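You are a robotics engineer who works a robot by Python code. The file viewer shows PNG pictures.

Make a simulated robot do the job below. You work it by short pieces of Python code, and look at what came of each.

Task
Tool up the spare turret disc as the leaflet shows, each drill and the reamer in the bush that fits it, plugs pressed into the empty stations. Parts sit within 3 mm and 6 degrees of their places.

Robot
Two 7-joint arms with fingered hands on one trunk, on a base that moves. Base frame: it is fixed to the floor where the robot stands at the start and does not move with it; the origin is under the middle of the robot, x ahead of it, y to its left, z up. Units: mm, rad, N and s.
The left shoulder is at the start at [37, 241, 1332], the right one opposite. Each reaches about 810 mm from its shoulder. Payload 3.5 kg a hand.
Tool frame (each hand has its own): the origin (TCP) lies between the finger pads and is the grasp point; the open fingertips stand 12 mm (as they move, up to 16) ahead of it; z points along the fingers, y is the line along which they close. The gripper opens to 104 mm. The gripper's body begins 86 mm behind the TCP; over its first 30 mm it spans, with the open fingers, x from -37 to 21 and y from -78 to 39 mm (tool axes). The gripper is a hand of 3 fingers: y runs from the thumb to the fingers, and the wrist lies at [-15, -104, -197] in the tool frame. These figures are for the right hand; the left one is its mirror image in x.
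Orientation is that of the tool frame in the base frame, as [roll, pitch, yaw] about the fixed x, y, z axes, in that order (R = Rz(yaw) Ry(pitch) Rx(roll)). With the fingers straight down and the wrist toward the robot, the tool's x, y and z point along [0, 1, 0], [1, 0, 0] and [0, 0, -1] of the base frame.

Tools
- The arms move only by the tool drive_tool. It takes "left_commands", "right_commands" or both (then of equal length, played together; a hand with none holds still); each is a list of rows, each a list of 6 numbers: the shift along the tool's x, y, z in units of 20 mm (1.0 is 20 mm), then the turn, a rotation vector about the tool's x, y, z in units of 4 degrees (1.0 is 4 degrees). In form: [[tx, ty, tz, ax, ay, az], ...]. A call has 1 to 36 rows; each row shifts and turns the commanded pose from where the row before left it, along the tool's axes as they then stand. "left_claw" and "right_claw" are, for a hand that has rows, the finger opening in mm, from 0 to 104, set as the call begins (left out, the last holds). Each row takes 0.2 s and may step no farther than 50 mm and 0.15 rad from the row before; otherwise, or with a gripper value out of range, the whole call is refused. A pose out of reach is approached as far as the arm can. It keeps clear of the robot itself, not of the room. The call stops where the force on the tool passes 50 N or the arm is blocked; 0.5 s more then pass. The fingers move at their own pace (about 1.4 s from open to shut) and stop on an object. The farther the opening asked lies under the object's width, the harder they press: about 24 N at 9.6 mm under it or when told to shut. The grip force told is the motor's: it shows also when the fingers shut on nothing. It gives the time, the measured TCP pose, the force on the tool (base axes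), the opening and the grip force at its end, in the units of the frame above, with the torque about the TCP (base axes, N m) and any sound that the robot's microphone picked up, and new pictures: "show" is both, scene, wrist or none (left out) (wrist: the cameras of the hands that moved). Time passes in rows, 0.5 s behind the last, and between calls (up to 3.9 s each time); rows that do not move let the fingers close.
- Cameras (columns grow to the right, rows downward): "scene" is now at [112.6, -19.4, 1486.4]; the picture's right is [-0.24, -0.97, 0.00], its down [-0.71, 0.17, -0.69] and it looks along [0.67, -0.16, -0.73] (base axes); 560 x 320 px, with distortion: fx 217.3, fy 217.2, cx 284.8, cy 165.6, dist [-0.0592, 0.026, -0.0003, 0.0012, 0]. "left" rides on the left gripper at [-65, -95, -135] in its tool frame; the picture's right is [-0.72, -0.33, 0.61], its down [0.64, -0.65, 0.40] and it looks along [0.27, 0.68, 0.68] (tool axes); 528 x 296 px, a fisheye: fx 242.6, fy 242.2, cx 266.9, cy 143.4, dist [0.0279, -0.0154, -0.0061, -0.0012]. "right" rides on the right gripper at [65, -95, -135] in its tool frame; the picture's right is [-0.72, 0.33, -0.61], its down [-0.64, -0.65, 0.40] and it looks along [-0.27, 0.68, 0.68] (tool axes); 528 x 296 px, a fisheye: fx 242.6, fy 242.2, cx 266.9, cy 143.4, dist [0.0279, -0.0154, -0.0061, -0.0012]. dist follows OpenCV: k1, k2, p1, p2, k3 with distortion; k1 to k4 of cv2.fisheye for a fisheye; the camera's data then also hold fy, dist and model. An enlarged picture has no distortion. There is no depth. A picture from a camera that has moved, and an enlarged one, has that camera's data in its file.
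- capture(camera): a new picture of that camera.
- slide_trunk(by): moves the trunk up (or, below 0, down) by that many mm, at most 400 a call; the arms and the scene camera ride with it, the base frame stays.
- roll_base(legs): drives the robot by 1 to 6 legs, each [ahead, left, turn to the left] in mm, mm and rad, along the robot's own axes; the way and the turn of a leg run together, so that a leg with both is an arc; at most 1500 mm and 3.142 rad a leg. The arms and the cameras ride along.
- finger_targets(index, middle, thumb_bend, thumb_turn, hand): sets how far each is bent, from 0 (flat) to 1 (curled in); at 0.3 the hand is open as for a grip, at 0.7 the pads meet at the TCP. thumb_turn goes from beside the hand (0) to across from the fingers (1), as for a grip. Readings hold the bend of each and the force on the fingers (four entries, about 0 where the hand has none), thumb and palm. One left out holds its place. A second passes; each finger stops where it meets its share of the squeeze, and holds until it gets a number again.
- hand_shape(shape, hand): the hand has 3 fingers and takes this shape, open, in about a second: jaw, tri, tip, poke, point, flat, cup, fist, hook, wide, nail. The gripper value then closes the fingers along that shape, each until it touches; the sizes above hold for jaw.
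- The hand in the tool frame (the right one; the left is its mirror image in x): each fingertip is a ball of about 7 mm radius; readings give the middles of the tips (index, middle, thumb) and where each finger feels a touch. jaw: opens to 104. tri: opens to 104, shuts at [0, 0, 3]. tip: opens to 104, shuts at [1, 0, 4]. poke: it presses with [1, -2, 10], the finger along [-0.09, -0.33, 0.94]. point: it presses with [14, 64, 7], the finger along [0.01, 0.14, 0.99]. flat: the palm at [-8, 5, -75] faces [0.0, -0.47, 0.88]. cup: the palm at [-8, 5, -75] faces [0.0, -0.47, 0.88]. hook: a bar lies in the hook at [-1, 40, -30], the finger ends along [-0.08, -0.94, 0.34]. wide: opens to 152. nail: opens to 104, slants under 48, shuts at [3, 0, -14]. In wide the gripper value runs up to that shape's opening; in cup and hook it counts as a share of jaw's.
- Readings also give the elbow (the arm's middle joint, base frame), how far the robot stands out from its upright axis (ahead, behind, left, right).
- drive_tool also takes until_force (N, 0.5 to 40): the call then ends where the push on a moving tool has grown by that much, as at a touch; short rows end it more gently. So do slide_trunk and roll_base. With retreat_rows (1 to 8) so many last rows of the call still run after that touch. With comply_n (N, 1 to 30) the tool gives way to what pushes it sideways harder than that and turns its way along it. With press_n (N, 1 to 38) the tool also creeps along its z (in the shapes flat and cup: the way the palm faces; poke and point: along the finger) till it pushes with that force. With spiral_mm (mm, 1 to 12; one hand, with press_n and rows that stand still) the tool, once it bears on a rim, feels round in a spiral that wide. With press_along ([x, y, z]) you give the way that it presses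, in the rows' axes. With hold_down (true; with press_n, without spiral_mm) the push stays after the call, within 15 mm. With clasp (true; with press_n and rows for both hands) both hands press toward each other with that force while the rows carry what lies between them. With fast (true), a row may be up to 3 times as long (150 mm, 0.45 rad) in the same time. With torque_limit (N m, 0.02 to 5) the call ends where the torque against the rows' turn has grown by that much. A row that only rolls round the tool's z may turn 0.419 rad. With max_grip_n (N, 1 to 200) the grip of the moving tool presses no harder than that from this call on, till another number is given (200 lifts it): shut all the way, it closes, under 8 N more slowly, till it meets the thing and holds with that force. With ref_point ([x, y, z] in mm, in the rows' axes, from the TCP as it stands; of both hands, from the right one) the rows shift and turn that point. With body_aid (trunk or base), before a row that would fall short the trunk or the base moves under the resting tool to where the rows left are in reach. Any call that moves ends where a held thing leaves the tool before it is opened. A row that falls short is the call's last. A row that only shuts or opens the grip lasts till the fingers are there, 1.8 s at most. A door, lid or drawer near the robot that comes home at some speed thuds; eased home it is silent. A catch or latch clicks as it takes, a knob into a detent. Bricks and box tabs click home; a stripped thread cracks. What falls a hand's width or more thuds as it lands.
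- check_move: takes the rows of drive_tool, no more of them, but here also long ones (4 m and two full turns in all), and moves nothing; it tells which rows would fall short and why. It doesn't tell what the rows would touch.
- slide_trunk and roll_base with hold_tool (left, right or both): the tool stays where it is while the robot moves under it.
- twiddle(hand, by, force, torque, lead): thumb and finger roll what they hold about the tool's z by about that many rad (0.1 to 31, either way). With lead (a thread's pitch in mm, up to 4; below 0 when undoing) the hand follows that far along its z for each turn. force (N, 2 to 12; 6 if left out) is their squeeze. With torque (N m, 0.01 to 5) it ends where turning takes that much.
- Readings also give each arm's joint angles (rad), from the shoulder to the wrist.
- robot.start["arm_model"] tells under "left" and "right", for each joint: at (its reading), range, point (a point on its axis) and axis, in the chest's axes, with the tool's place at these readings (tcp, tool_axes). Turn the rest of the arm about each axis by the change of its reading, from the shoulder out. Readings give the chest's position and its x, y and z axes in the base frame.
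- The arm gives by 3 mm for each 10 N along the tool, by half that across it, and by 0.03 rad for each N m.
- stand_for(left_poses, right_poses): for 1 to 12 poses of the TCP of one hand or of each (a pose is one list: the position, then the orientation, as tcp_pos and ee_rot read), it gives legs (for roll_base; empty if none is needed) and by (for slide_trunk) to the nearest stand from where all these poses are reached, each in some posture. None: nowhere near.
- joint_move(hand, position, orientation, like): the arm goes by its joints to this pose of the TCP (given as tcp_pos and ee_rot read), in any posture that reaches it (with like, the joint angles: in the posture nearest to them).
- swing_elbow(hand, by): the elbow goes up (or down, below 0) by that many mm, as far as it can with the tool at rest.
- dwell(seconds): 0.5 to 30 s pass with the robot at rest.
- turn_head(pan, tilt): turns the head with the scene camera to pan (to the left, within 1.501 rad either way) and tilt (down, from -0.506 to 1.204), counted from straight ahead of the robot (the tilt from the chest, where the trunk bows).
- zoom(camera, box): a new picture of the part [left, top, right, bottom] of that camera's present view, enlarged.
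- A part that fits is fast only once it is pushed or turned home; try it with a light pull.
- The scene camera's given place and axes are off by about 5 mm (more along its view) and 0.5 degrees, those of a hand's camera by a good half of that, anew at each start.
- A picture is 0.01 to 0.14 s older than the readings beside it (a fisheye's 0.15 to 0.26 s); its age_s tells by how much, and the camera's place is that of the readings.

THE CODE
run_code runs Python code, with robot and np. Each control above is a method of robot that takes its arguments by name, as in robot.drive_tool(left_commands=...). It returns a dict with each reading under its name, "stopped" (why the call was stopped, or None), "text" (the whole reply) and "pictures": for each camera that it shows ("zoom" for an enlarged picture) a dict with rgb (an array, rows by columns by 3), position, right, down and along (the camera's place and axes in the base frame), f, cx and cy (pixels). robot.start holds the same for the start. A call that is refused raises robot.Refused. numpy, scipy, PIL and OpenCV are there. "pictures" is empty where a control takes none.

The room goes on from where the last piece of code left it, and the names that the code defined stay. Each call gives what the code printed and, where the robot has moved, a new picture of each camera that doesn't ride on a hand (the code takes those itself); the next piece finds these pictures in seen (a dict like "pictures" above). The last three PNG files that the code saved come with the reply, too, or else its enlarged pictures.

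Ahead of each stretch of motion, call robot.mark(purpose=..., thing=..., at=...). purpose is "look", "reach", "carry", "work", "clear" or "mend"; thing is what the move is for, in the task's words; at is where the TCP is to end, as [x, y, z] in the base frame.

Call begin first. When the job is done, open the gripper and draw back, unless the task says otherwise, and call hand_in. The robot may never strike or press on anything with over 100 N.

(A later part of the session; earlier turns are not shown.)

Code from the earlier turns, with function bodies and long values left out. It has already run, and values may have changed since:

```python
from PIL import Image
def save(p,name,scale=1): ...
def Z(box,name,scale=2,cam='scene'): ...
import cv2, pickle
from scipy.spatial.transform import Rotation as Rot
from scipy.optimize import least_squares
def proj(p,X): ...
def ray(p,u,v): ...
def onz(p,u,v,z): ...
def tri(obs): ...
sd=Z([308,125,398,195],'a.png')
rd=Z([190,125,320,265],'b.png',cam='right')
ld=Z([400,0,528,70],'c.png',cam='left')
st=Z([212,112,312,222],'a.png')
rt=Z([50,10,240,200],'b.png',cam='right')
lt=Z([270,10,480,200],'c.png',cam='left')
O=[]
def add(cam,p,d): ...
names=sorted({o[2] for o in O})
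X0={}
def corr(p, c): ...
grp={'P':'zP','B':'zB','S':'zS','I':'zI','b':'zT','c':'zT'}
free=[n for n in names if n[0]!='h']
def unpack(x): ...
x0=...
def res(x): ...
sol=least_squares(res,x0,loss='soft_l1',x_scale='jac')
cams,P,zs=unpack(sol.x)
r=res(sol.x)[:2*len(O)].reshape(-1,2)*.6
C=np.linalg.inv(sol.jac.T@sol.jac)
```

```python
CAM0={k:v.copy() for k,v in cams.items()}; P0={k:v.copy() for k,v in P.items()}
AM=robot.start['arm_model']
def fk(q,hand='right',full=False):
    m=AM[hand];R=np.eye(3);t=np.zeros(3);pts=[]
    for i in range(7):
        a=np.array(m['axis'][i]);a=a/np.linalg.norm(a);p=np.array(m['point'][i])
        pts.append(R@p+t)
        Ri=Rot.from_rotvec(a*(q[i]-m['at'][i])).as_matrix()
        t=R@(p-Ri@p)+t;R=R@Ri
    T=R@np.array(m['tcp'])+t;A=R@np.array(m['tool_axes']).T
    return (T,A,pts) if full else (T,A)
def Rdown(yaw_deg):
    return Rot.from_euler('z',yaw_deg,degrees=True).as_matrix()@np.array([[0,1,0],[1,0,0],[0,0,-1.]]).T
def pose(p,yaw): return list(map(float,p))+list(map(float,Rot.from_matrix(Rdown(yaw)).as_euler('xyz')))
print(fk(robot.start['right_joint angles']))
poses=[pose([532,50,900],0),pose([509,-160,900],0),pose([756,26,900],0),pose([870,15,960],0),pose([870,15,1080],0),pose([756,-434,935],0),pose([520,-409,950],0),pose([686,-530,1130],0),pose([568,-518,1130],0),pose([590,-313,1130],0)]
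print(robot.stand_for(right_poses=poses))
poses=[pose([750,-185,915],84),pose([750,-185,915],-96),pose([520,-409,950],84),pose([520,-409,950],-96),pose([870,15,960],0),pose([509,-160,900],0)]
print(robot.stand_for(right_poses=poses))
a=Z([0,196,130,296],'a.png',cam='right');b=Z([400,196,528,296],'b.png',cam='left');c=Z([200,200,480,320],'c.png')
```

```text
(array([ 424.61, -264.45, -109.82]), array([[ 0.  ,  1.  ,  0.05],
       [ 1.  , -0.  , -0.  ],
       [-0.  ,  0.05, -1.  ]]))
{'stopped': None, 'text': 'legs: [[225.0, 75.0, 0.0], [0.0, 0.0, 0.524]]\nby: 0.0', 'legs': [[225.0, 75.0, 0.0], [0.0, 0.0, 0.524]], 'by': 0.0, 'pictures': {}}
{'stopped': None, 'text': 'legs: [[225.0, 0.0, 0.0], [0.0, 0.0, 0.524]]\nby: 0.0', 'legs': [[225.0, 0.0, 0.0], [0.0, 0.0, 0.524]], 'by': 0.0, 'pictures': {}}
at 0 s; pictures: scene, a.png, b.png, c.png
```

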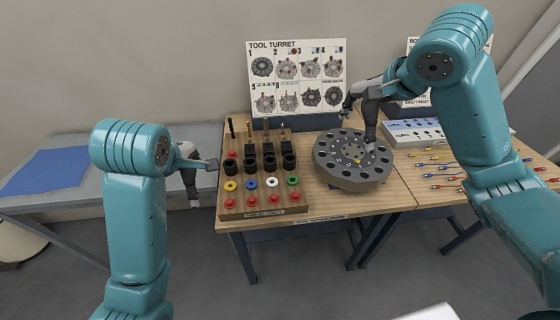

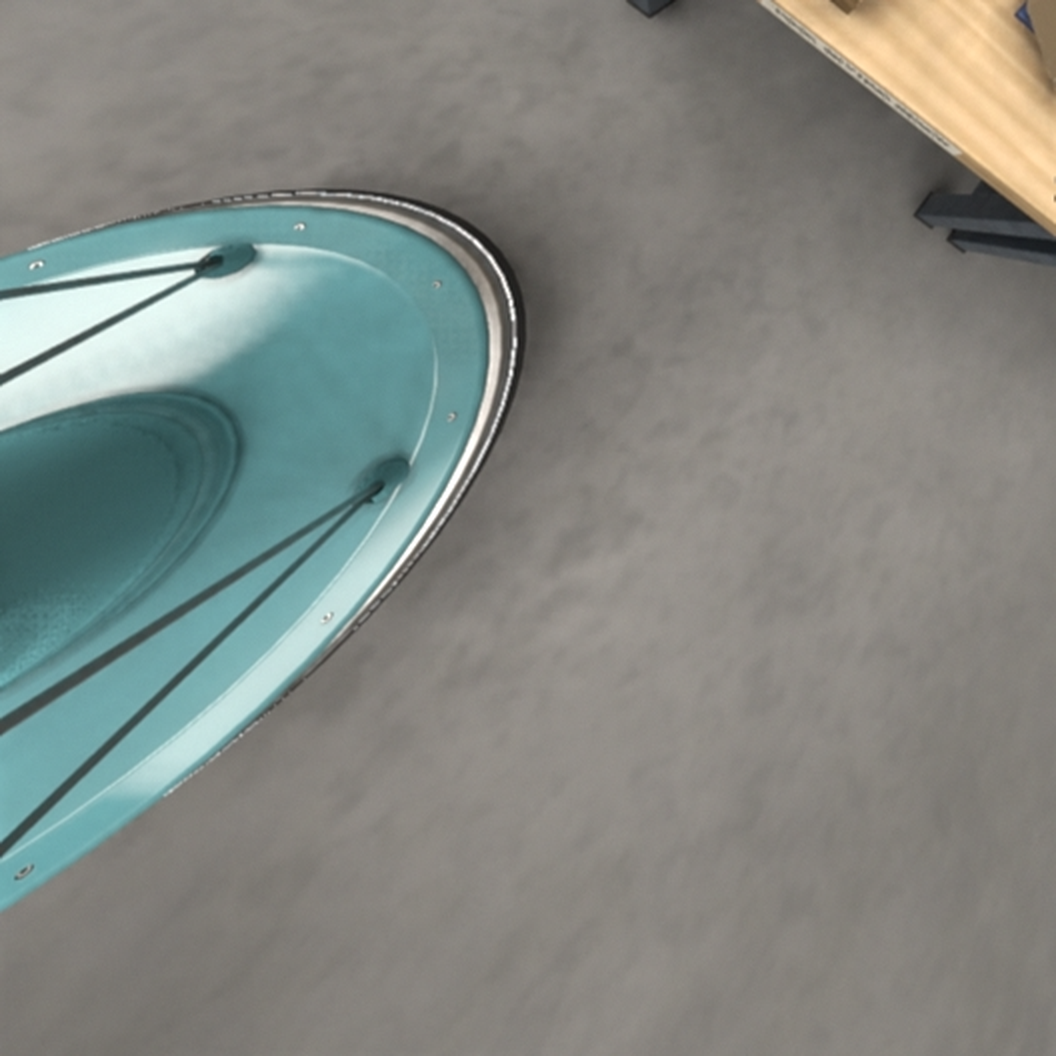

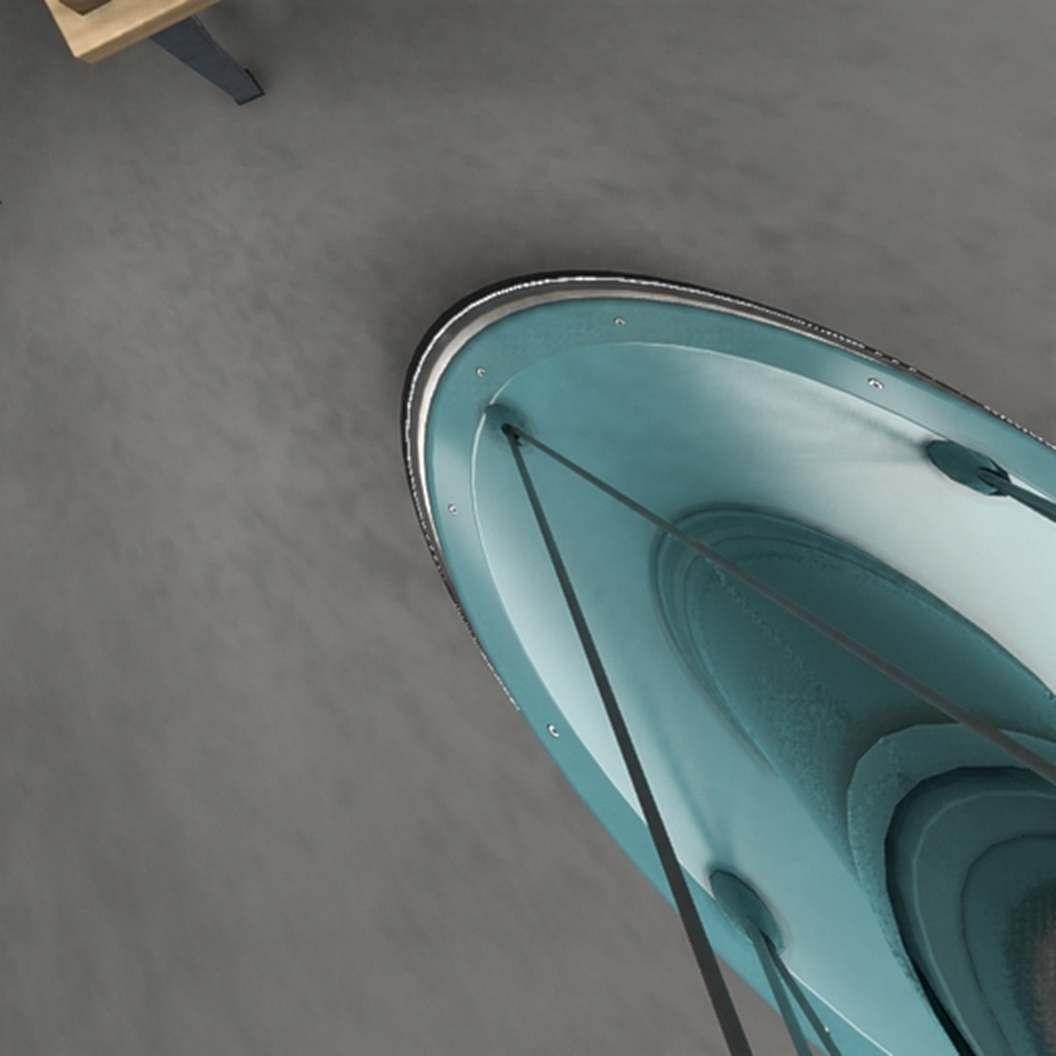

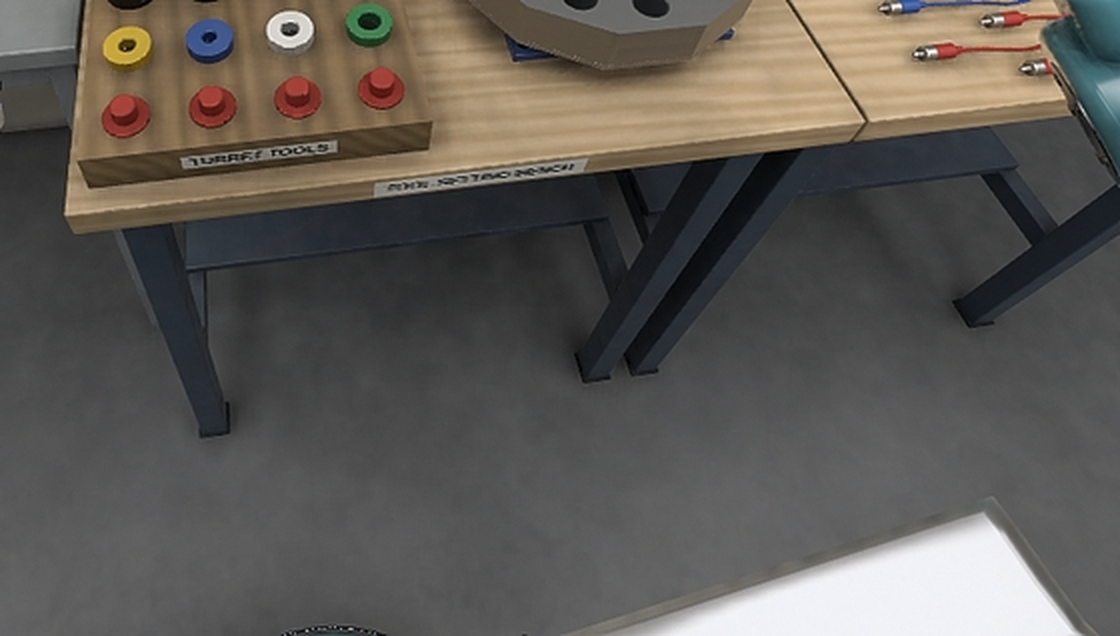

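```python
cc=corr(c,CAM0['S'])
for n,(u,v,z) in dict(legL1=(200,437,0),legL2=(229,433,0),legM=(585,383,0),tabNL=(65,216,850),tabNR=(865,122,850),trayb=(88,187,850)).items(): print(n,onz(cc,u/2-.25,v/2-.25,z))
for u,v in [(526,320),(480,480),(330,190)]: print('base edge',onz(corr(a,CAM0['R']),u/2,v/2,100))
lo=np.array(AM['right']['range'])[:,0];hi=np.array(AM['right']['range'])[:,1]
def ik(p,R,base,q0,chestz=1333,tilt=0.0485):
    Rc=Rot.from_euler('z',base[2]).as_matrix()@Rot.from_euler('y',tilt).as_matrix()
    pc=np.array([base[0],base[1],chestz])+Rot.from_euler('z',base[2]).as_matrix()@np.array([20,0,0])
    pl=Rc.T@(np.array(p)-pc);Rl=Rc.T@R
    def f(q):
        T,A=fk(q);return np.r_[(T-pl),200*Rot.from_matrix(Rl.T@A).as_rotvec(),0.02*(q-q0)]
    s=least_squares(f,np.clip(q0,lo+1e-3,hi-1e-3),bounds=(lo,hi),max_nfev=60)
    return s.x,np.linalg.norm(s.fun[:6])
q0=np.array(robot.start['right_joint angles'])
T,A,pts=fk(q0,full=True);print(np.array(pts),np.linalg.norm(pts[3]-pts[1]),np.linalg.norm(pts[5]-pts[3]))
tests=[('P1',[532,50,900]),('P4',[509,-160,900]),('P5',[756,26,900]),('H1',[755,-45,915]),('H3',[740,-187,915]),('dk',[870,15,960]),('dkU',[870,15,1060]),('h1',[520,-409,950]),('h10',[650,-303,950]),('h6',[734,-492,950]),('h7',[756,-434,935]),('h5U',[686,-530,1130]),('h3U',[568,-518,1130]),('h11U',[590,-313,1130])]
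import time;t0=time.time()
def table(base,cz,yaws):
    print(base,cz,yaws)
    for n,p in tests:
        row=[]
        for y in yaws:
            q,e=ik(p,Rdown(y),base,q0,cz);row.append('%4d'%e)
        print('%5s'%n,*row)
table([230,0,0.3],1333,[-96,-60,-30,0,30,60,84,120,150,174]);print(time.time()-t0)
```

```text
legL1 [530.46  91.21   0.  ]
legL2 [525.31  45.64   0.  ]
legM [ 460.68 -539.      0.  ]
tabNL [477.94 111.27 850.  ]
tabNR [ 404.16 -580.87  850.  ]
trayb [500.04  92.23 850.  ]
base edge [ 171.52 -148.01  100.  ]
base edge [  47.45 -232.8   100.  ]
base edge [208.09 116.45 100.  ]
[[  20.   -173.5     0.  ]
 [  20.   -240.5     0.  ]
 [  71.3  -300.74  -43.94]
 [ 213.21 -434.53 -129.69]
 [ 262.47 -392.24  -62.26]
 [ 310.49 -279.43   82.06]
 [ 345.74 -279.46   39.8 ]] 302.9809570766446 279.92795369494945
[230, 0, 0.3] 1333 [-96, -60, -30, 0, 30, 60, 84, 120, 150, 174]
   P1   50    0    0    0    0    0    0    0    0    0
   P4   56    0    0    0    0    0    0    0    0    0
   P5    4    0    0    0    0    0    0    0   12   27
   H1    0    0    0    0    0    0    0    0    0    6
   H3    0    0    0    0    0    0    0    0    0    0
   dk   44    4    0    0    0    0    0   37   65   79
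  dkU   31    0    0    0    0    0    0   24   53   67
   h1    0    0    0    0    0    0    0    0    0    0
  h10    0    0    0    0    0    0    0    0    0    0
   h6    0    0    0    0    0    0    0   18   20   32
   h7    0    0    0    0    0    0    0   12   16   23
  h5U    0    0    0    0    0    0    0    0    0   21
  h3U    0    0    0    0    0    0    0   14    0    0
 h11U    3   33   50   35    1    0    0    0    0    0
42.584641456604004
at 0 s; pictures: none, as the robot has not moved
```

```python
mR=AM['right'];AX=np.array(mR['axis']);AX/=np.linalg.norm(AX,axis=1)[:,None];PT=np.array(mR['point']);AT=np.array(mR['at']);TC=np.array(mR['tcp']);TA=np.array(mR['tool_axes']).T
def skew(a): return np.array([[0,-a[2],a[1]],[a[2],0,-a[0]],[-a[1],a[0],0]])
KK=[skew(a) for a in AX];K2=[k@k for k in KK]
def fkj(q):
    R=np.eye(3);t=np.zeros(3);ps=[];ax=[]
    for i in range(7):
        ps.append(R@PT[i]+t);ax.append(R@AX[i]);d=q[i]-AT[i]
        Ri=np.eye(3)+np.sin(d)*KK[i]+(1-np.cos(d))*K2[i]
        t=R@(PT[i]-Ri@PT[i])+t;R=R@Ri
    T=R@TC+t;ps=np.array(ps);ax=np.array(ax)
    return T,R@TA,np.r_[np.cross(ax,T-ps).T,200*ax.T],ps
def ik2(p,R,base,q0,chestz=1333,tilt=0.0485,it=40):
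    Rz=Rot.from_euler('z',base[2]).as_matrix();Rc=Rz@Rot.from_euler('y',tilt).as_matrix()
    pc=np.array([base[0],base[1],chestz])+Rz@np.array([20,0,0])
    pl=Rc.T@(np.array(p)-pc);Rl=Rc.T@R;q=q0.copy()
    for k in range(it):
        T,A,J,ps=fkj(q);e=np.r_[pl-T,200*cv2.Rodrigues(Rl@A.T)[0].ravel()]
        g=1/(q-lo+.05)**2-1/(hi-q+.05)**2
        Jp=J.T@np.linalg.inv(J@J.T+25*np.eye(6))
        gn=(np.eye(7)-Jp@J)@g
        dq=Jp@e+(np.clip(0.05*np.linalg.norm(gn),0,.08)*gn/(1e-9+np.linalg.norm(gn)) if k<it-6 else 0)
        dq*=min(1,0.35/np.abs(dq).max());q=np.clip(q+dq,lo,hi)
    T,A,J,ps=fkj(q);e=np.r_[pl-T,200*cv2.Rodrigues(Rl@A.T)[0].ravel()]
    return q,np.linalg.norm(e),np.minimum(q-lo,hi-q),Rc@ps[3]+pc
need=[('P1',[532,50,900],20),('P4',[509,-160,900],20),('P4u',[509,-200,990],20),('h12u',[542,-351,1000],10),('P5',[756,26,900],20),('H1',[755,-45,915],84),('H2m',[748,-116,915],-96),('H3m',[740,-187,915],-96),('H3mu',[740,-187,1010],-96),('dk',[870,15,950],20),('dkU',[870,15,1060],20),('h1',[520,-409,1000],84),('h10',[650,-303,1000],-6),('h6',[734,-492,950],54),('h7',[756,-434,935],0),('h5U',[686,-530,1090],0),('h3U',[568,-518,1090],0),('h11U',[590,-313,1090],20)]
print(' '*26,*['%5s'%n[0] for n in need])
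t0=time.time()
for base in ([230,0,0],[230,0,.2],[230,0,.4],[200,0,.4],[230,60,.2],[230,60,.4],[200,60,.5],[230,-60,.3]):
  for cz in (1333,1280,1390):
    row=[]
    for n,p,y in need:
        q,e,m,el=ik2(p,Rdown(y),base,q0,cz)
        row.append('%5s'%('X%d'%e) if e>1.5 else '%3d/%d'%(100*m.min(),m.argmin()+1))
    print('%20s'%base,cz,*row)
print(time.time()-t0)
```

```text
P1    P4   P4u  h12u    P5    H1   H2m   H3m  H3mu    dk   dkU    h1   h10    h6    h7   h5U   h3U  h11U
         [230, 0, 0] 1333  53/6  16/4   X52  10/4  52/2  63/2  26/6  12/6   0/6  25/2  41/2  62/6  30/4  58/4 109/4  87/4  47/4  10/4
         [230, 0, 0] 1280  34/6   0/4  X115   1/4  57/2  70/2   1/6   5/6   X29  36/2  43/2  51/6  22/4  64/6  98/4  86/4  46/4   8/4
         [230, 0, 0] 1390  57/2  36/4   5/4  23/4  44/2  50/2   X12  25/6   8/6   X33  36/2  78/4  42/4   X13 120/4  92/4  52/4  16/4
       [230, 0, 0.2] 1333  45/4   7/4  X117   2/4  76/2  95/2   9/2  12/6   2/6  66/2  75/2  40/6  15/4  73/6  92/4  64/6  42/4    X7
       [230, 0, 0.2] 1280  31/4   X50  X191   X26  75/6  93/6   2/2   7/2    X9  71/2  75/6  32/6   7/4  71/6  81/4  55/6  41/4   X12
       [230, 0, 0.2] 1390  63/4  28/4   X16  16/4  69/2  85/2  17/6  21/6   8/2  57/2  71/2  46/1  28/4  62/4 108/4  76/6  47/4   4/4
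code10:23: RuntimeWarning: divide by zero encountered in scalar divide
  dq*=min(1,0.35/np.abs(dq).max());q=np.clip(q+dq,lo,hi)
       [230, 0, 0.4] 1333  34/4   2/4  X145   1/4  80/4  98/4  10/2  14/2   6/2  92/6  73/6  25/1   5/4  64/6  77/1  51/6  43/6   X28
       [230, 0, 0.4] 1280  19/4   X86  X265   X30  67/4  86/4   3/2   9/6   2/7  81/6  68/6  21/1   X13  56/6  71/4  43/6  35/6   X31
       [230, 0, 0.4] 1390  52/4  24/4   X39  14/4  90/2 113/6  18/6  22/6  10/2  87/2  81/6  33/1  19/4  71/6  76/1  61/6  49/4    X4
       [200, 0, 0.4] 1333  37/4   5/4  X113   5/4  86/6 102/6  13/2  19/2   8/2  89/2  77/6  31/6  14/4  66/6  82/1  54/6  44/6    X2
       [200, 0, 0.4] 1280  23/4   X65  X190   X12  74/6  95/6   6/6  11/6  12/7  86/6  71/6  23/1   5/4  60/6  82/4  45/6  36/6    X7
       [200, 0, 0.4] 1390  56/4  26/4   X20  19/4  88/2 107/2  22/6  26/6  13/6  81/2  86/6  37/1  27/4  53/4  83/1  65/6  53/4   5/4
      [230, 60, 0.2] 1333  30/4   8/4   X69  18/4  89/4  95/6  13/2  19/6   8/6  81/2  81/6  34/6  24/4    X4 105/1  65/6  49/6  13/4
      [230, 60, 0.2] 1280  15/4   X45  X124  10/4  76/4  90/6   6/2  11/6  21/7  87/2  75/6  26/6  16/4  54/6  99/4  56/6  41/6  11/4
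      [230, 60, 0.2] 1390  49/4  29/4   1/4  31/4  84/2  97/2  21/6  26/6  13/6  73/2  87/2  44/6  36/4   X37 117/1  76/6  59/6  19/4
      [230, 60, 0.4] 1333  20/4   5/4   X80  19/4  69/4  96/4  14/2  21/2  12/7  94/6  76/6  21/6  17/4  45/4  81/1  51/6  42/6   9/4
      [230, 60, 0.4] 1280   4/4   X62  X134  11/4  56/4  84/4   9/2  14/7  12/7  84/6  70/6  15/6   8/4  51/6  80/1  42/6  34/6   8/4
      [230, 60, 0.4] 1390  39/4  26/4    X2  31/4  87/4 110/6  22/6  28/6  15/7 101/2  84/6  31/1  29/4   X25  82/1  61/6  51/6  15/4
      [200, 60, 0.5] 1333  18/4   8/4   X60  25/4  71/4 101/4  19/2  23/7  17/7  98/6  78/6  21/1  22/4   X14  82/1  49/6  41/6  16/4
      [200, 60, 0.5] 1280   2/4   X47  X107  17/4  58/4  89/4  14/6  18/7  17/6  87/6  71/6  13/6  14/4  40/4  78/6  41/6  33/6  14/4
      [200, 60, 0.5] 1390  38/4  23/1   2/4  37/4  88/4 109/6  27/6  33/2  19/7 109/2  87/6  30/6  35/4   X44  83/1  59/6  50/6  22/4
     [230, -60, 0.3] 1333  45/6   8/4  X136   X56  71/2  96/2   5/2   8/2    X7  64/2  74/2  37/4   4/4  82/6  72/4  51/4  20/4   X72
     [230, -60, 0.3] 1280  33/6   X45  X308  X101  70/6  98/6    X4   1/6   X39  70/2  72/6  29/4   X19  72/6  61/4  47/6  18/4   X72
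     [230, -60, 0.3] 1390  55/2  29/4   X31   2/4  64/2  87/2  15/6  17/6   2/6  55/2  70/2  40/1  18/4  88/6  87/4  56/4  25/4   X44
12.12568998336792
at 0 s; pictures: none, as the robot has not moved
```

```python
import warnings;warnings.filterwarnings('ignore')
need=[('P1',[532,50,900],20),('P4',[509,-160,900],10),('P4u',[520,-220,985],0),('h12u',[542,-351,1000],0),('P5',[756,26,900],20),('H1',[755,-45,915],84),('H2m',[748,-116,915],-96),('H3m',[740,-187,915],-96),('H3mu',[740,-187,990],-96),('dk',[870,15,950],20),('dkU',[870,15,1040],20),('h1',[520,-409,1000],84),('h10',[650,-303,1000],-6),('h6',[734,-492,950],54),('h7',[756,-434,935],0),('h5U',[686,-530,1080],0),('h3U',[568,-518,1080],0),('h11U',[590,-313,1080],20)]
out=[]
for bx in (110,140,170,200):
 for by in (0,50,100):
  for h in (0.15,0.35,0.55):
   for cz in (1333,1390,1440):
    row=[];mm=[]
    for n,p,y in need:
        q,e,m,el=ik2(p,Rdown(y),[bx,by,h],q0,cz,it=25)
        row.append('%5s'%('X%d'%e) if e>1.5 else '%3d/%d'%(100*m.min(),m.argmin()+1));mm.append(-e/100 if e>1.5 else m.min())
    out.append((min(mm),[bx,by,h],cz,row))
out.sort(key=lambda o:-o[0])
print(' '*26,*['%5s'%n[0] for n in need])
for o in out[:16]: print('%20s'%o[1],o[2],*o[3])
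```

```text
P1    P4   P4u  h12u    P5    H1   H2m   H3m  H3mu    dk   dkU    h1   h10    h6    h7   h5U   h3U  h11U
      [170, 0, 0.55] 1390  51/4  26/4    X9  19/4  98/2 106/6  25/6  24/6   6/6  94/2  88/6  33/1  30/4    X7  79/1  62/6  53/1  13/4
      [200, 0, 0.35] 1390  59/4  27/4   X10  14/4  80/2  98/2  22/6  25/6  12/6  71/2  83/2  40/1  29/4  49/4  91/1  70/6  54/4   8/4
      [200, 0, 0.55] 1440  66/4  44/4  12/4  30/4  92/2 112/4  29/6  31/6  13/6  91/2  94/6  35/1  36/4   X12  72/1  68/1  56/1  16/4
      [200, 0, 0.15] 1390  65/2  34/4   5/4  19/4  57/2  65/2    X4  23/6  14/6    X8  50/2  60/1  41/4   X15 121/4  91/6  55/4  17/4
      [170, 0, 0.15] 1333  55/6  20/4   X13  13/4  59/2  65/2    X5  20/6  10/6   X19  41/2  55/6  40/4   X15 115/6  87/6  57/4  20/4
      [170, 0, 0.35] 1390  64/4  31/4   3/4  19/4  77/2  85/4  25/6  28/6  13/6  55/4  76/2  46/1  38/4   X21 109/1  75/6  59/4  17/4
      [200, 0, 0.35] 1440  73/2  47/4  15/4  29/4  72/2  83/4  34/6  29/6  21/6  57/4  77/2  45/1  43/4   X26 103/1  77/1  60/1  18/4
      [200, 0, 0.55] 1390  47/4  23/4   X27  15/4  93/4 112/6  20/6  20/6    X3  99/2  83/6  30/1  22/4  58/4  73/1  60/6  51/1   6/4
     [200, 50, 0.55] 1390  37/4  22/1   0/4  29/4  85/4 110/6  20/6  22/6   7/6 108/6  86/6  28/1  32/4   X27  77/1  60/6  50/1  20/4
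      [140, 0, 0.35] 1333  51/4  16/4   X30  13/4  80/2  85/4  21/6  24/6   8/6  44/4  71/2  41/6  37/4   X19 119/1  68/6  53/6  19/4
      [110, 0, 0.55] 1333  43/4  14/4   X33  18/4  98/6  88/6  22/6  20/6   2/6  72/4  88/6  32/6  37/4   X35  95/1  58/6  47/6  22/4
     [110, 50, 0.55] 1333  32/4  16/4    X4  31/4 101/6  84/6  22/6  20/6   6/6  85/4  87/6  27/6  46/4   X38  99/4  59/6  47/6  36/4
      [170, 0, 0.55] 1440  70/4  46/4  15/4  33/4  89/2  93/4  29/6  30/6  17/6  79/4 100/2  39/1  44/4   X38  81/1  73/1  58/1  22/4
      [140, 0, 0.55] 1390  55/4  29/4   2/4  24/4  96/2  95/4  28/6  30/6  10/6  78/4  94/6  37/1  39/4   X39  87/1  66/6  55/6  20/4
     [200, 50, 0.15] 1333  41/4  13/4   X40  17/4  77/2  87/6  16/6  21/6   9/6  60/2  69/2  43/6  35/4   X30 119/6  78/6  57/6  21/4
    [200, 100, 0.35] 1333  19/4  10/4   X30  29/4  80/4  89/6  15/6  16/6   3/6  99/6  80/6  25/6  36/4   X42  98/1  60/6  47/6  30/4
at 0 s; pictures: none, as the robot has not moved
```

```python
robot.mark(purpose='reach',thing='plug',at=[693,-109,1268])
r=robot.slide_trunk(by=65);print(r['stopped'],r['chest position'],r['chest axes'])
r=robot.roll_base(legs=[[194,-32,0.33]]);print(r['stopped'])
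r=robot.turn_head(pan=-0.85,tilt=0.98);print(r['text'])
LAST=r
```

```text
None [9.4, 0.5, 1398.1] [[0.9997, 0.0, -0.0253], [0.0, 1.0, 0.0001], [0.0253, -0.0001, 0.9997]]
None
t: 5.6
left_tcp_pos: [593.9, 233.2, 1174.4]
left_ee_rot: [3.141, 0.0, 1.898]
left_ft_force: [-0.9, 0.3, 0.4]
left_wrist_torque: [-0.01, -0.03, 0.0]
left_finger_gap: 103.8
left_grip_force: 0.1
left_shape: jaw
left_bend: [0.3, 0.3, 0.3, 0.97]
left_finger forces: [0.0, 0.1, 0.0, 0.0, 0.0, 0.1]
left_fingertips: [[-6.1, 57.8, 3.3], [11.1, 58.8, 3.6], [0.1, -58.7, 2.8]]
left_joint angles: [0.539, -0.124, -0.394, 2.072, -0.18, -1.99, 0.305]
left_elbow: [324.0, 247.8, 1150.0]
right_tcp_pos: [696.0, -109.2, 1265.9]
right_ee_rot: [3.141, 0.0, 1.898]
right_ft_force: [0.2, 0.2, -0.3]
right_wrist_torque: [0.02, 0.0, 0.0]
right_finger_gap: 103.6
right_grip_force: 0.0
right_shape: jaw
right_bend: [0.3, 0.3, 0.3, 0.97]
right_finger forces: [0.0, 0.0, 0.0, 0.1, 0.1, 0.0]
right_fingertips: [[6.1, 58.9, 2.9], [-10.8, 59.4, 4.3], [-0.2, -58.5, 2.0]]
right_joint angles: [0.864, 0.749, -0.36, 2.21, 0.85, -1.965, 0.726]
right_elbow: [544.4, -345.7, 1264.7]
trunk travel left (down, up): [-492.0, 262.0]
robot x, y, heading: [197.4, -2.0, 0.326]
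stands out: [528.0, 240.0, 299.0, 514.0]
chest position: [206.3, 2.3, 1398.3]
chest axes: [[0.9466, 0.3214, -0.0249], [-0.3215, 0.9469, 0.0], [0.0236, 0.008, 0.9997]]
head pan, tilt: [-0.852, 0.977]
at 6 s; pictures: scene
```

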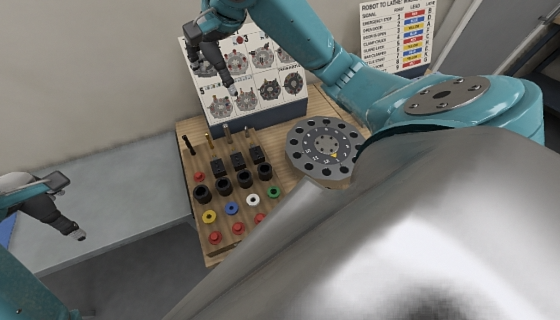

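```python
S1=robot.capture(camera='scene')['pictures']['scene'];R1=robot.capture(camera='right')['pictures']['right'];L1=robot.capture(camera='left')['pictures']['left']
save(R1,'a.png',2);save(L1,'b.png',2)
s1t=Z([180,120,370,250],'c.png')
print(S1['position'])
```

```text
[ 280.8  -29.2 1539. ]
at 6 s; pictures: a.png, b.png, c.png
```

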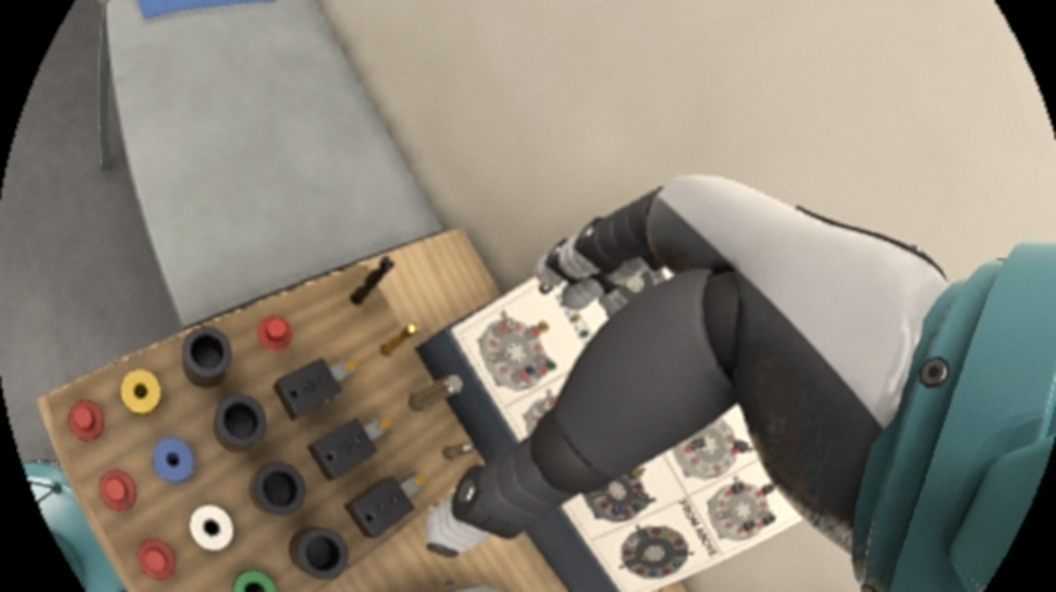

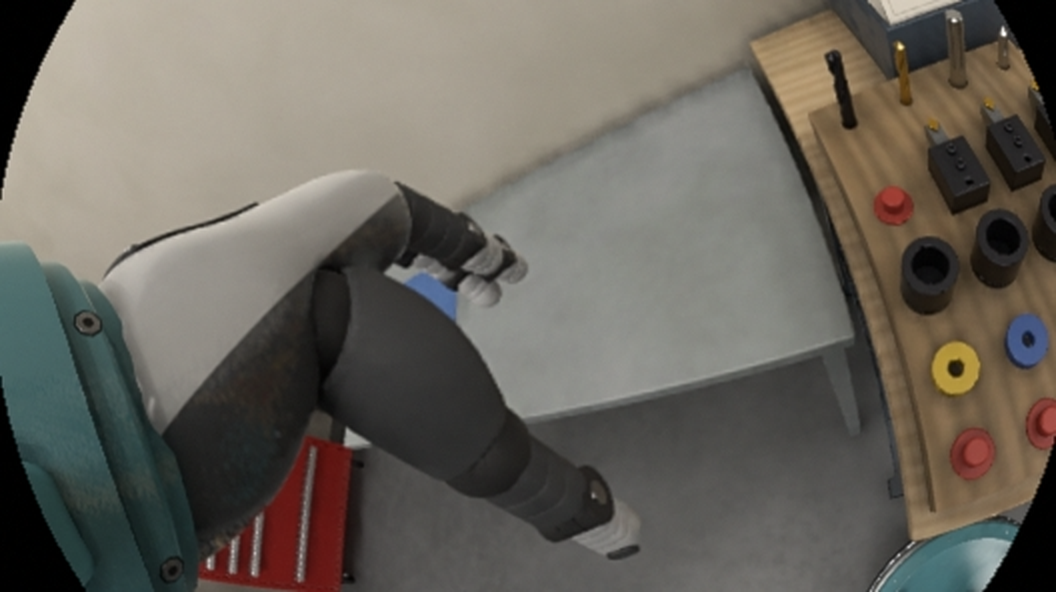

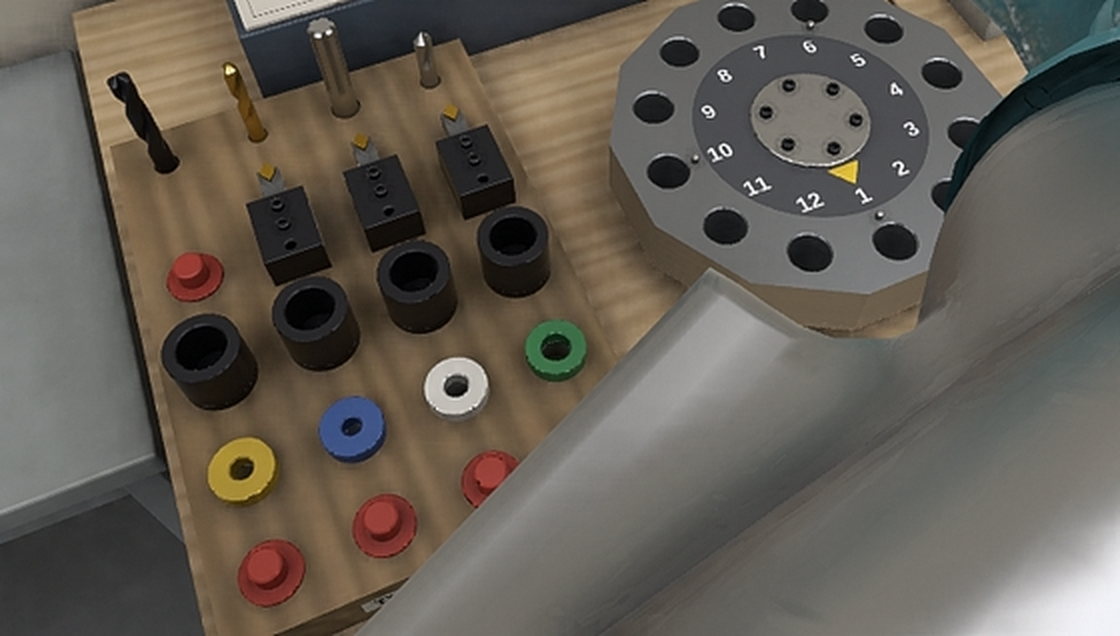

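```python
CK=dict(scene='S',right='R',left='L');CAM={k:v.copy() for k,v in CAM0.items()}
def cap(cam): return robot.capture(camera=cam)['pictures'][cam]
def snap(cam,X,half,base=None,name=None,scale=2):
    b=base if base is not None else cap(cam)
    bc=corr(b,CAM[CK[cam]]);X=np.array(X,float)
    u,v=proj(bc,X)[0];d=np.linalg.norm(X-b['position']);h=half*b['f']/d
    p=robot.zoom(camera=cam,box=[float(u-h),float(v-h),float(u+h),float(v+h)])['pictures']['zoom'];p['cam']=CK[cam]
    if name: save(p,name,scale)
    return p
def C_(p): return corr(p,CAM[p['cam']])
r1a=snap('right',[600,-50,905],150,R1,'a.png');r1b=snap('right',[780,-80,905],140,R1,'b.png')
l1a=snap('left',[720,-40,905],190,L1,'c.png')
for p in (r1a,r1b,l1a): print(p['f'],p['cx'],p['cy'],p['along'])
```

```text
Traceback (most recent call last):
  File "code14", line 12, in <module>
    r1a=snap('right',[600,-50,905],150,R1,'a.png');r1b=snap('right',[780,-80,905],140,R1,'b.png')
  File "code14", line 8, in snap
    p=robot.zoom(camera=cam,box=[float(u-h),float(v-h),float(u+h),float(v+h)])['pictures']['zoom'];p['cam']=CK[cam]
      ~~~~~~~~~~^^^^^^^^^^^^^^^^^^^^^^^^^^^^^^^^^^^^^^^^^^^^^^^^^^^^^^^^^^^^^^
Refused: 310.59925004212954 is not a number from 0 to 296
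at 6 s; pictures: none, as the robot has not moved
```

```python
def snap(cam,X,half,base=None,name=None,scale=2):
    b=base if base is not None else cap(cam)
    bc=corr(b,CAM[CK[cam]]);X=np.array(X,float);H,W=b['rgb'].shape[:2]
    u,v=proj(bc,X)[0];d=np.linalg.norm(X-b['position']);h=half*b['f']/d
    box=[float(np.clip(u-h,0,W-8)),float(np.clip(v-h,0,H-8)),float(np.clip(u+h,8,W)),float(np.clip(v+h,8,H))]
    p=robot.zoom(camera=cam,box=box)['pictures']['zoom'];p['cam']=CK[cam]
    if name: save(p,name,scale)
    return p
r1a=snap('right',[600,-30,905],120,R1,'a.png');r1b=snap('right',[790,-80,905],130,R1,'b.png')
l1a=snap('left',[720,0,905],190,L1,'c.png')
for p in (r1a,r1b,l1a): print(p['f'],p['cx'],p['cy'],p['along'])
```

```text
260.7 558.9 -31.2 [ 0.73 -0.03 -0.68]
833.2 637.3 27.6 [ 0.73 -0.03 -0.68]
200.2 98.4 429.3 [ 0.56  0.48 -0.68]
at 6 s; pictures: a.png, b.png, c.png
```

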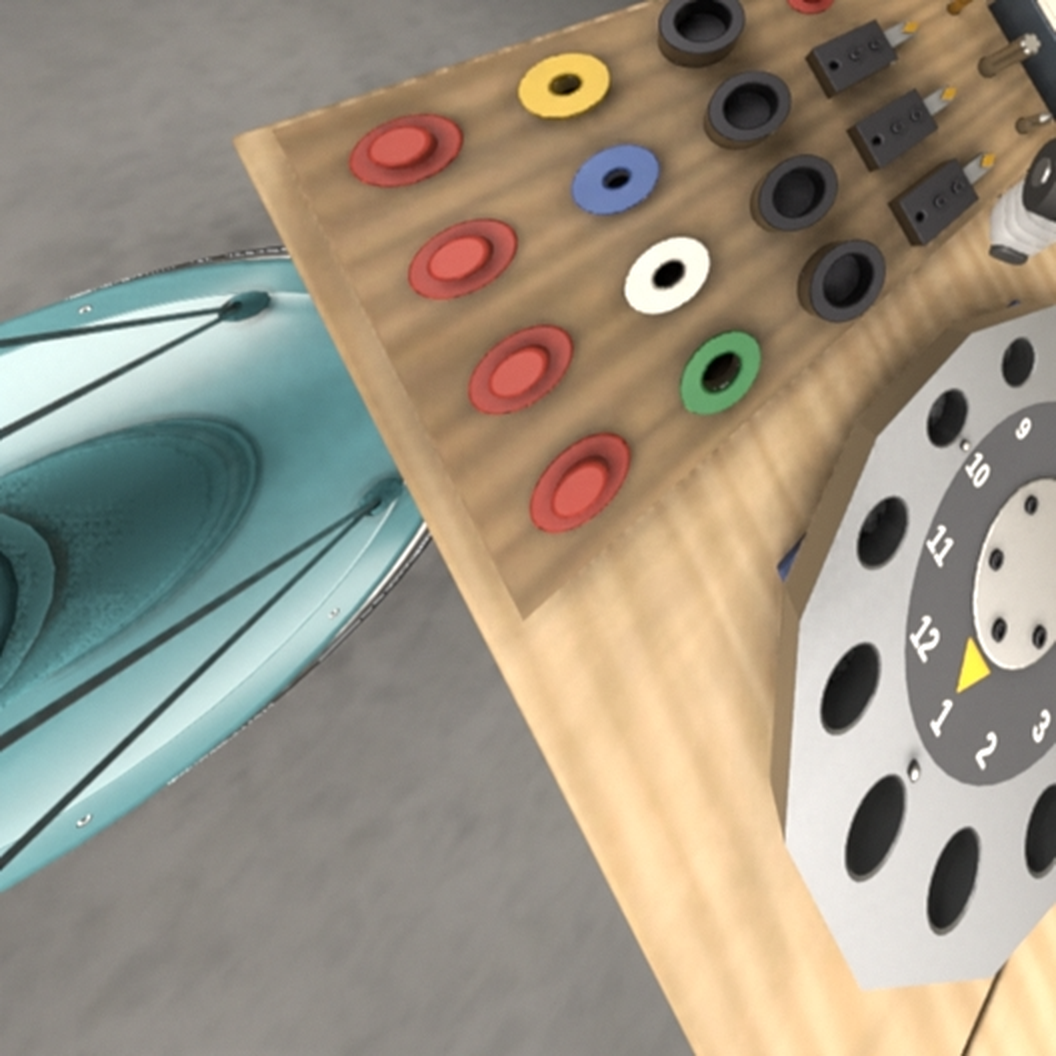

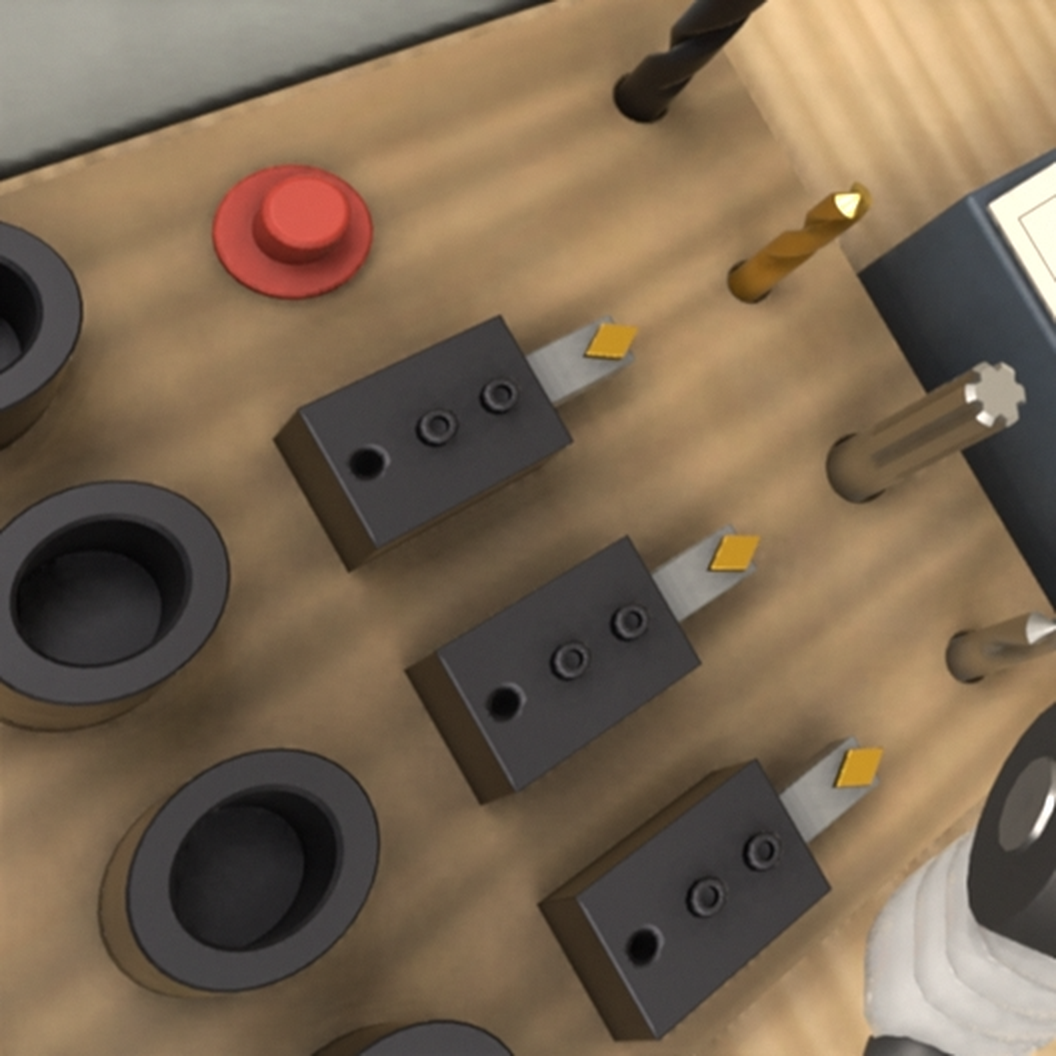

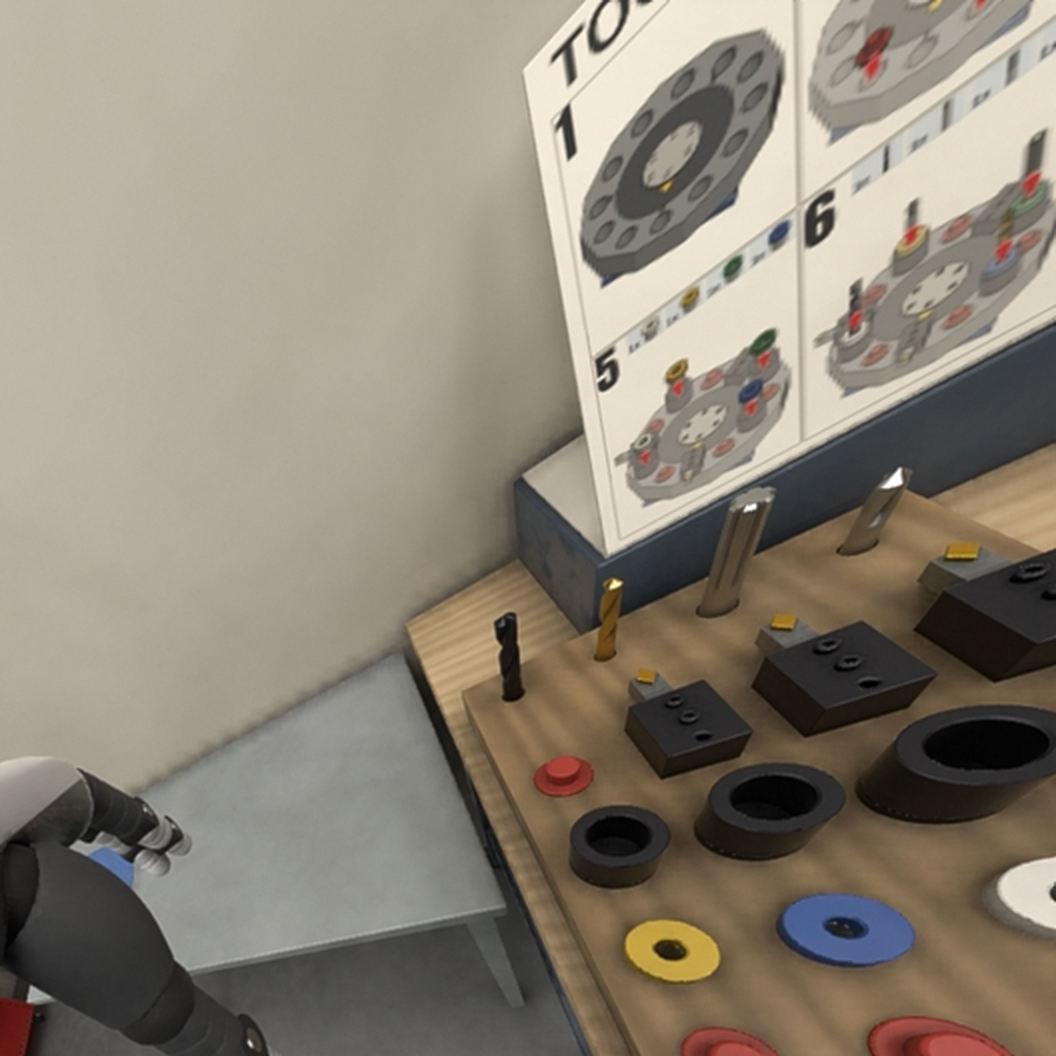

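```python
add('S',s1t,dict(P1=(266,565),P2=(381,517),P5=(190,266),By=(241,468),Bb=(351,426),Bw=(456,385),Bg=(556,346),S1=(201,348),S2=(309,308),S3=(413,271),S4=(513,235),I1=(267,172),I2=(360,141),I3=(451,112),bk=(167,165),bg=(257,134),br=(345,108),bc=(430,81),tg=(229,66),tr=(320,27),tc=(422,34),h1=(895,241),h12=(810,253),h11=(726,226),h10=(668,171),h9=(653,106),h8=(679,52),h7=(736,17),h5=(884,29),h4=(942,73)))
add('R',r1a,dict(P1=(399,147),P2=(456,258),P3=(517,371),P4=(580,487),By=(565,85),Bb=(616,178),Bw=(668,273),Bg=(721,372),S2=(749,107),S3=(797,191),S4=(844,280),h9=(1018,361),h10=(948,418),h11=(883,531),h12=(851,688),h1=(876,827),h2=(954,880)))
add('R',r1b,dict(P5=(305,212),S2=(102,592),S3=(255,870),I1=(611,340),I2=(735,552),I3=(859,767),bk=(641,98),bg=(751,281),br=(860,467),bc=(971,656),tr=(996,394),tg=(856,199)))
add('L',l1a,dict(P5=(565,767),By=(670,949),Bb=(846,927),S1=(620,838),S2=(777,797),I1=(646,676),I2=(783,622),I3=(961,551),bk=(513,694),bg=(604,655),br=(718,607),bc=(857,546),tg=(615,581),tr=(753,497),tc=(906,470)))
x1=sol.x.copy()
sol=least_squares(res,x1,loss='soft_l1',x_scale='jac')
cams,P,zs=unpack(sol.x)
for c_ in cams: print(c_,cams[c_][:3],np.degrees(cams[c_][3:]))
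print(sol.x[18:23],np.degrees(sol.x[22]),zs)
r=res(sol.x)[:2*len(O)].reshape(-1,2)*.6
print('rms',np.sqrt((r**2).mean()))
for o,e in zip(O,r):
    if np.hypot(*e)>1.2: print(o[0],o[2],e)
for n in P: print(n,P[n])
C=np.linalg.inv(sol.jac.T@sol.jac);print(np.sqrt(np.diag(C))[18:32])
```

```text
S [2.59 0.36 3.42] [ 0.01  0.59 -0.08]
R [-0.89 -1.6   1.03] [-0.14  0.24  0.32]
L [-1.17 -1.28  5.98] [-0.5   0.49  0.21]
[ 639.46 -424.52  923.54  119.49    3.03] 173.6568762964844 {'zP': np.float64(905.1934377012021), 'zB': np.float64(899.1484969363817), 'zS': np.float64(932.6802251698781), 'zI': np.float64(913.0837803426728), 'zT': np.float64(884.5431303237758)}
rms 0.571974270501419
R cNR [0.69 2.58]
R P4 [0.67 1.16]
R S4 [-0.85  1.3 ]
R tk [1.73 0.08]
R tc [1.78 0.34]
L P5 [-1.41 -1.4 ]
L S2 [ 0.1  -1.43]
L h5 [-1.08  1.22]
L h11 [-0.5   1.23]
L h12 [-0.66  1.33]
R S4 [ 1.73 -0.08]
R S2 [-1.99 -0.94]
R S3 [-0.3  -1.74]
R I3 [ 0.13 -1.34]
L By [ 1.62 -0.36]
L S1 [ 1.08 -1.53]
L bg [ 1.23 -0.64]
L bc [ 1.37 -0.39]
L tc [-1.64 -0.66]
h1 [ 520.7  -411.32  923.54]
h2 [ 530.01 -472.47  923.54]
h3 [ 568.65 -520.77  923.54]
h4 [ 626.26 -543.29  923.54]
h5 [ 687.41 -533.98  923.54]
h6 [ 735.71 -495.34  923.54]
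h7 [ 758.22 -437.73  923.54]
h8 [ 748.91 -376.58  923.54]
h9 [ 710.27 -328.27  923.54]
h10 [ 652.66 -305.76  923.54]
h11 [ 591.51 -315.07  923.54]
h12 [ 543.21 -353.71  923.54]
Bb [595.21 -27.84 899.15]
Bg [ 579.2  -170.79  899.15]
Bw [587.28 -99.26 899.15]
By [603.15  43.04 899.15]
I1 [807.36 -51.38 913.08]
I2 [ 799.72 -123.    913.08]
I3 [ 791.74 -194.67  913.08]
P1 [535.88  49.66 905.19]
P2 [527.79 -20.78 905.19]
P3 [519.89 -91.56 905.19]
P4 [ 512.39 -162.67  905.19]
P5 [762.63  24.79 905.19]
S1 [676.83  34.57 932.68]
S2 [669.87 -36.49 932.68]
S3 [ 662.12 -107.64  932.68]
S4 [ 653.78 -178.31  932.68]
bc [ 853.86 -202.16  884.54]
bg [870.24 -58.98 884.54]
bk [877.28  12.7  884.54]
br [ 862.29 -130.37  884.54]
cFL [915.32  45.94 884.54]
cFR [ 886.19 -243.34  884.54]
cNL [505.31  91.83 884.54]
cNR [ 472.91 -197.76  884.54]
tc [ 853.86 -202.16  939.2 ]
tg [870.24 -58.98 964.06]
tk [877.28  12.7  985.87]
tr [ 862.29 -130.37  974.91]
[1.09 1.28 1.72 0.24 0.   1.6  1.64 1.71 1.71 1.69 0.78 0.99 0.89 1.1 ]
at 6 s; pictures: none, as the robot has not moved
```

```python
CAM={k:v.copy() for k,v in cams.items()}
def mosaic(ps,name,cols=3,h=400):
    ims=[]
    for p in ps:
        a=p['rgb'] if isinstance(p,dict) else p
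        H,W=a.shape[:2]
        if W>H*1.2: a=a[:,(W-H)//2:(W-H)//2+H]
        ims.append(np.array(Image.fromarray(a).resize((h,h),Image.LANCZOS)))
    while len(ims)%cols: ims.append(np.zeros_like(ims[0]))
    Image.fromarray(np.vstack([np.hstack(ims[i:i+cols]) for i in range(0,len(ims),cols)])).save(name)
ps=[snap('scene',P[n],35,S1) for n in ('P1','Bb','S2','h12','h10','I2')]
mosaic(ps,'a.png');print([p['f'] for p in ps])
ps=[snap('left',P[n],30,L1) for n in ('P1','By','S1','P5','I1','tg')]
mosaic(ps,'b.png');print([p['f'] for p in ps])
ps=[snap('right',P[n],30,R1) for n in ('P2','Bb','S2','P5','Bw','tr')]
mosaic(ps,'c.png');print([p['f'] for p in ps])
```

```text
[3024.2, 3180.2, 3205.7, 3205.7, 3205.7, 3205.7]
[979.0, 1400.9, 1686.4, 1969.7, 1660.8, 1635.9]
[1274.1, 1912.3, 1969.7, 1969.7, 1938.7, 1969.7]
at 6 s; pictures: a.png, b.png, c.png
```

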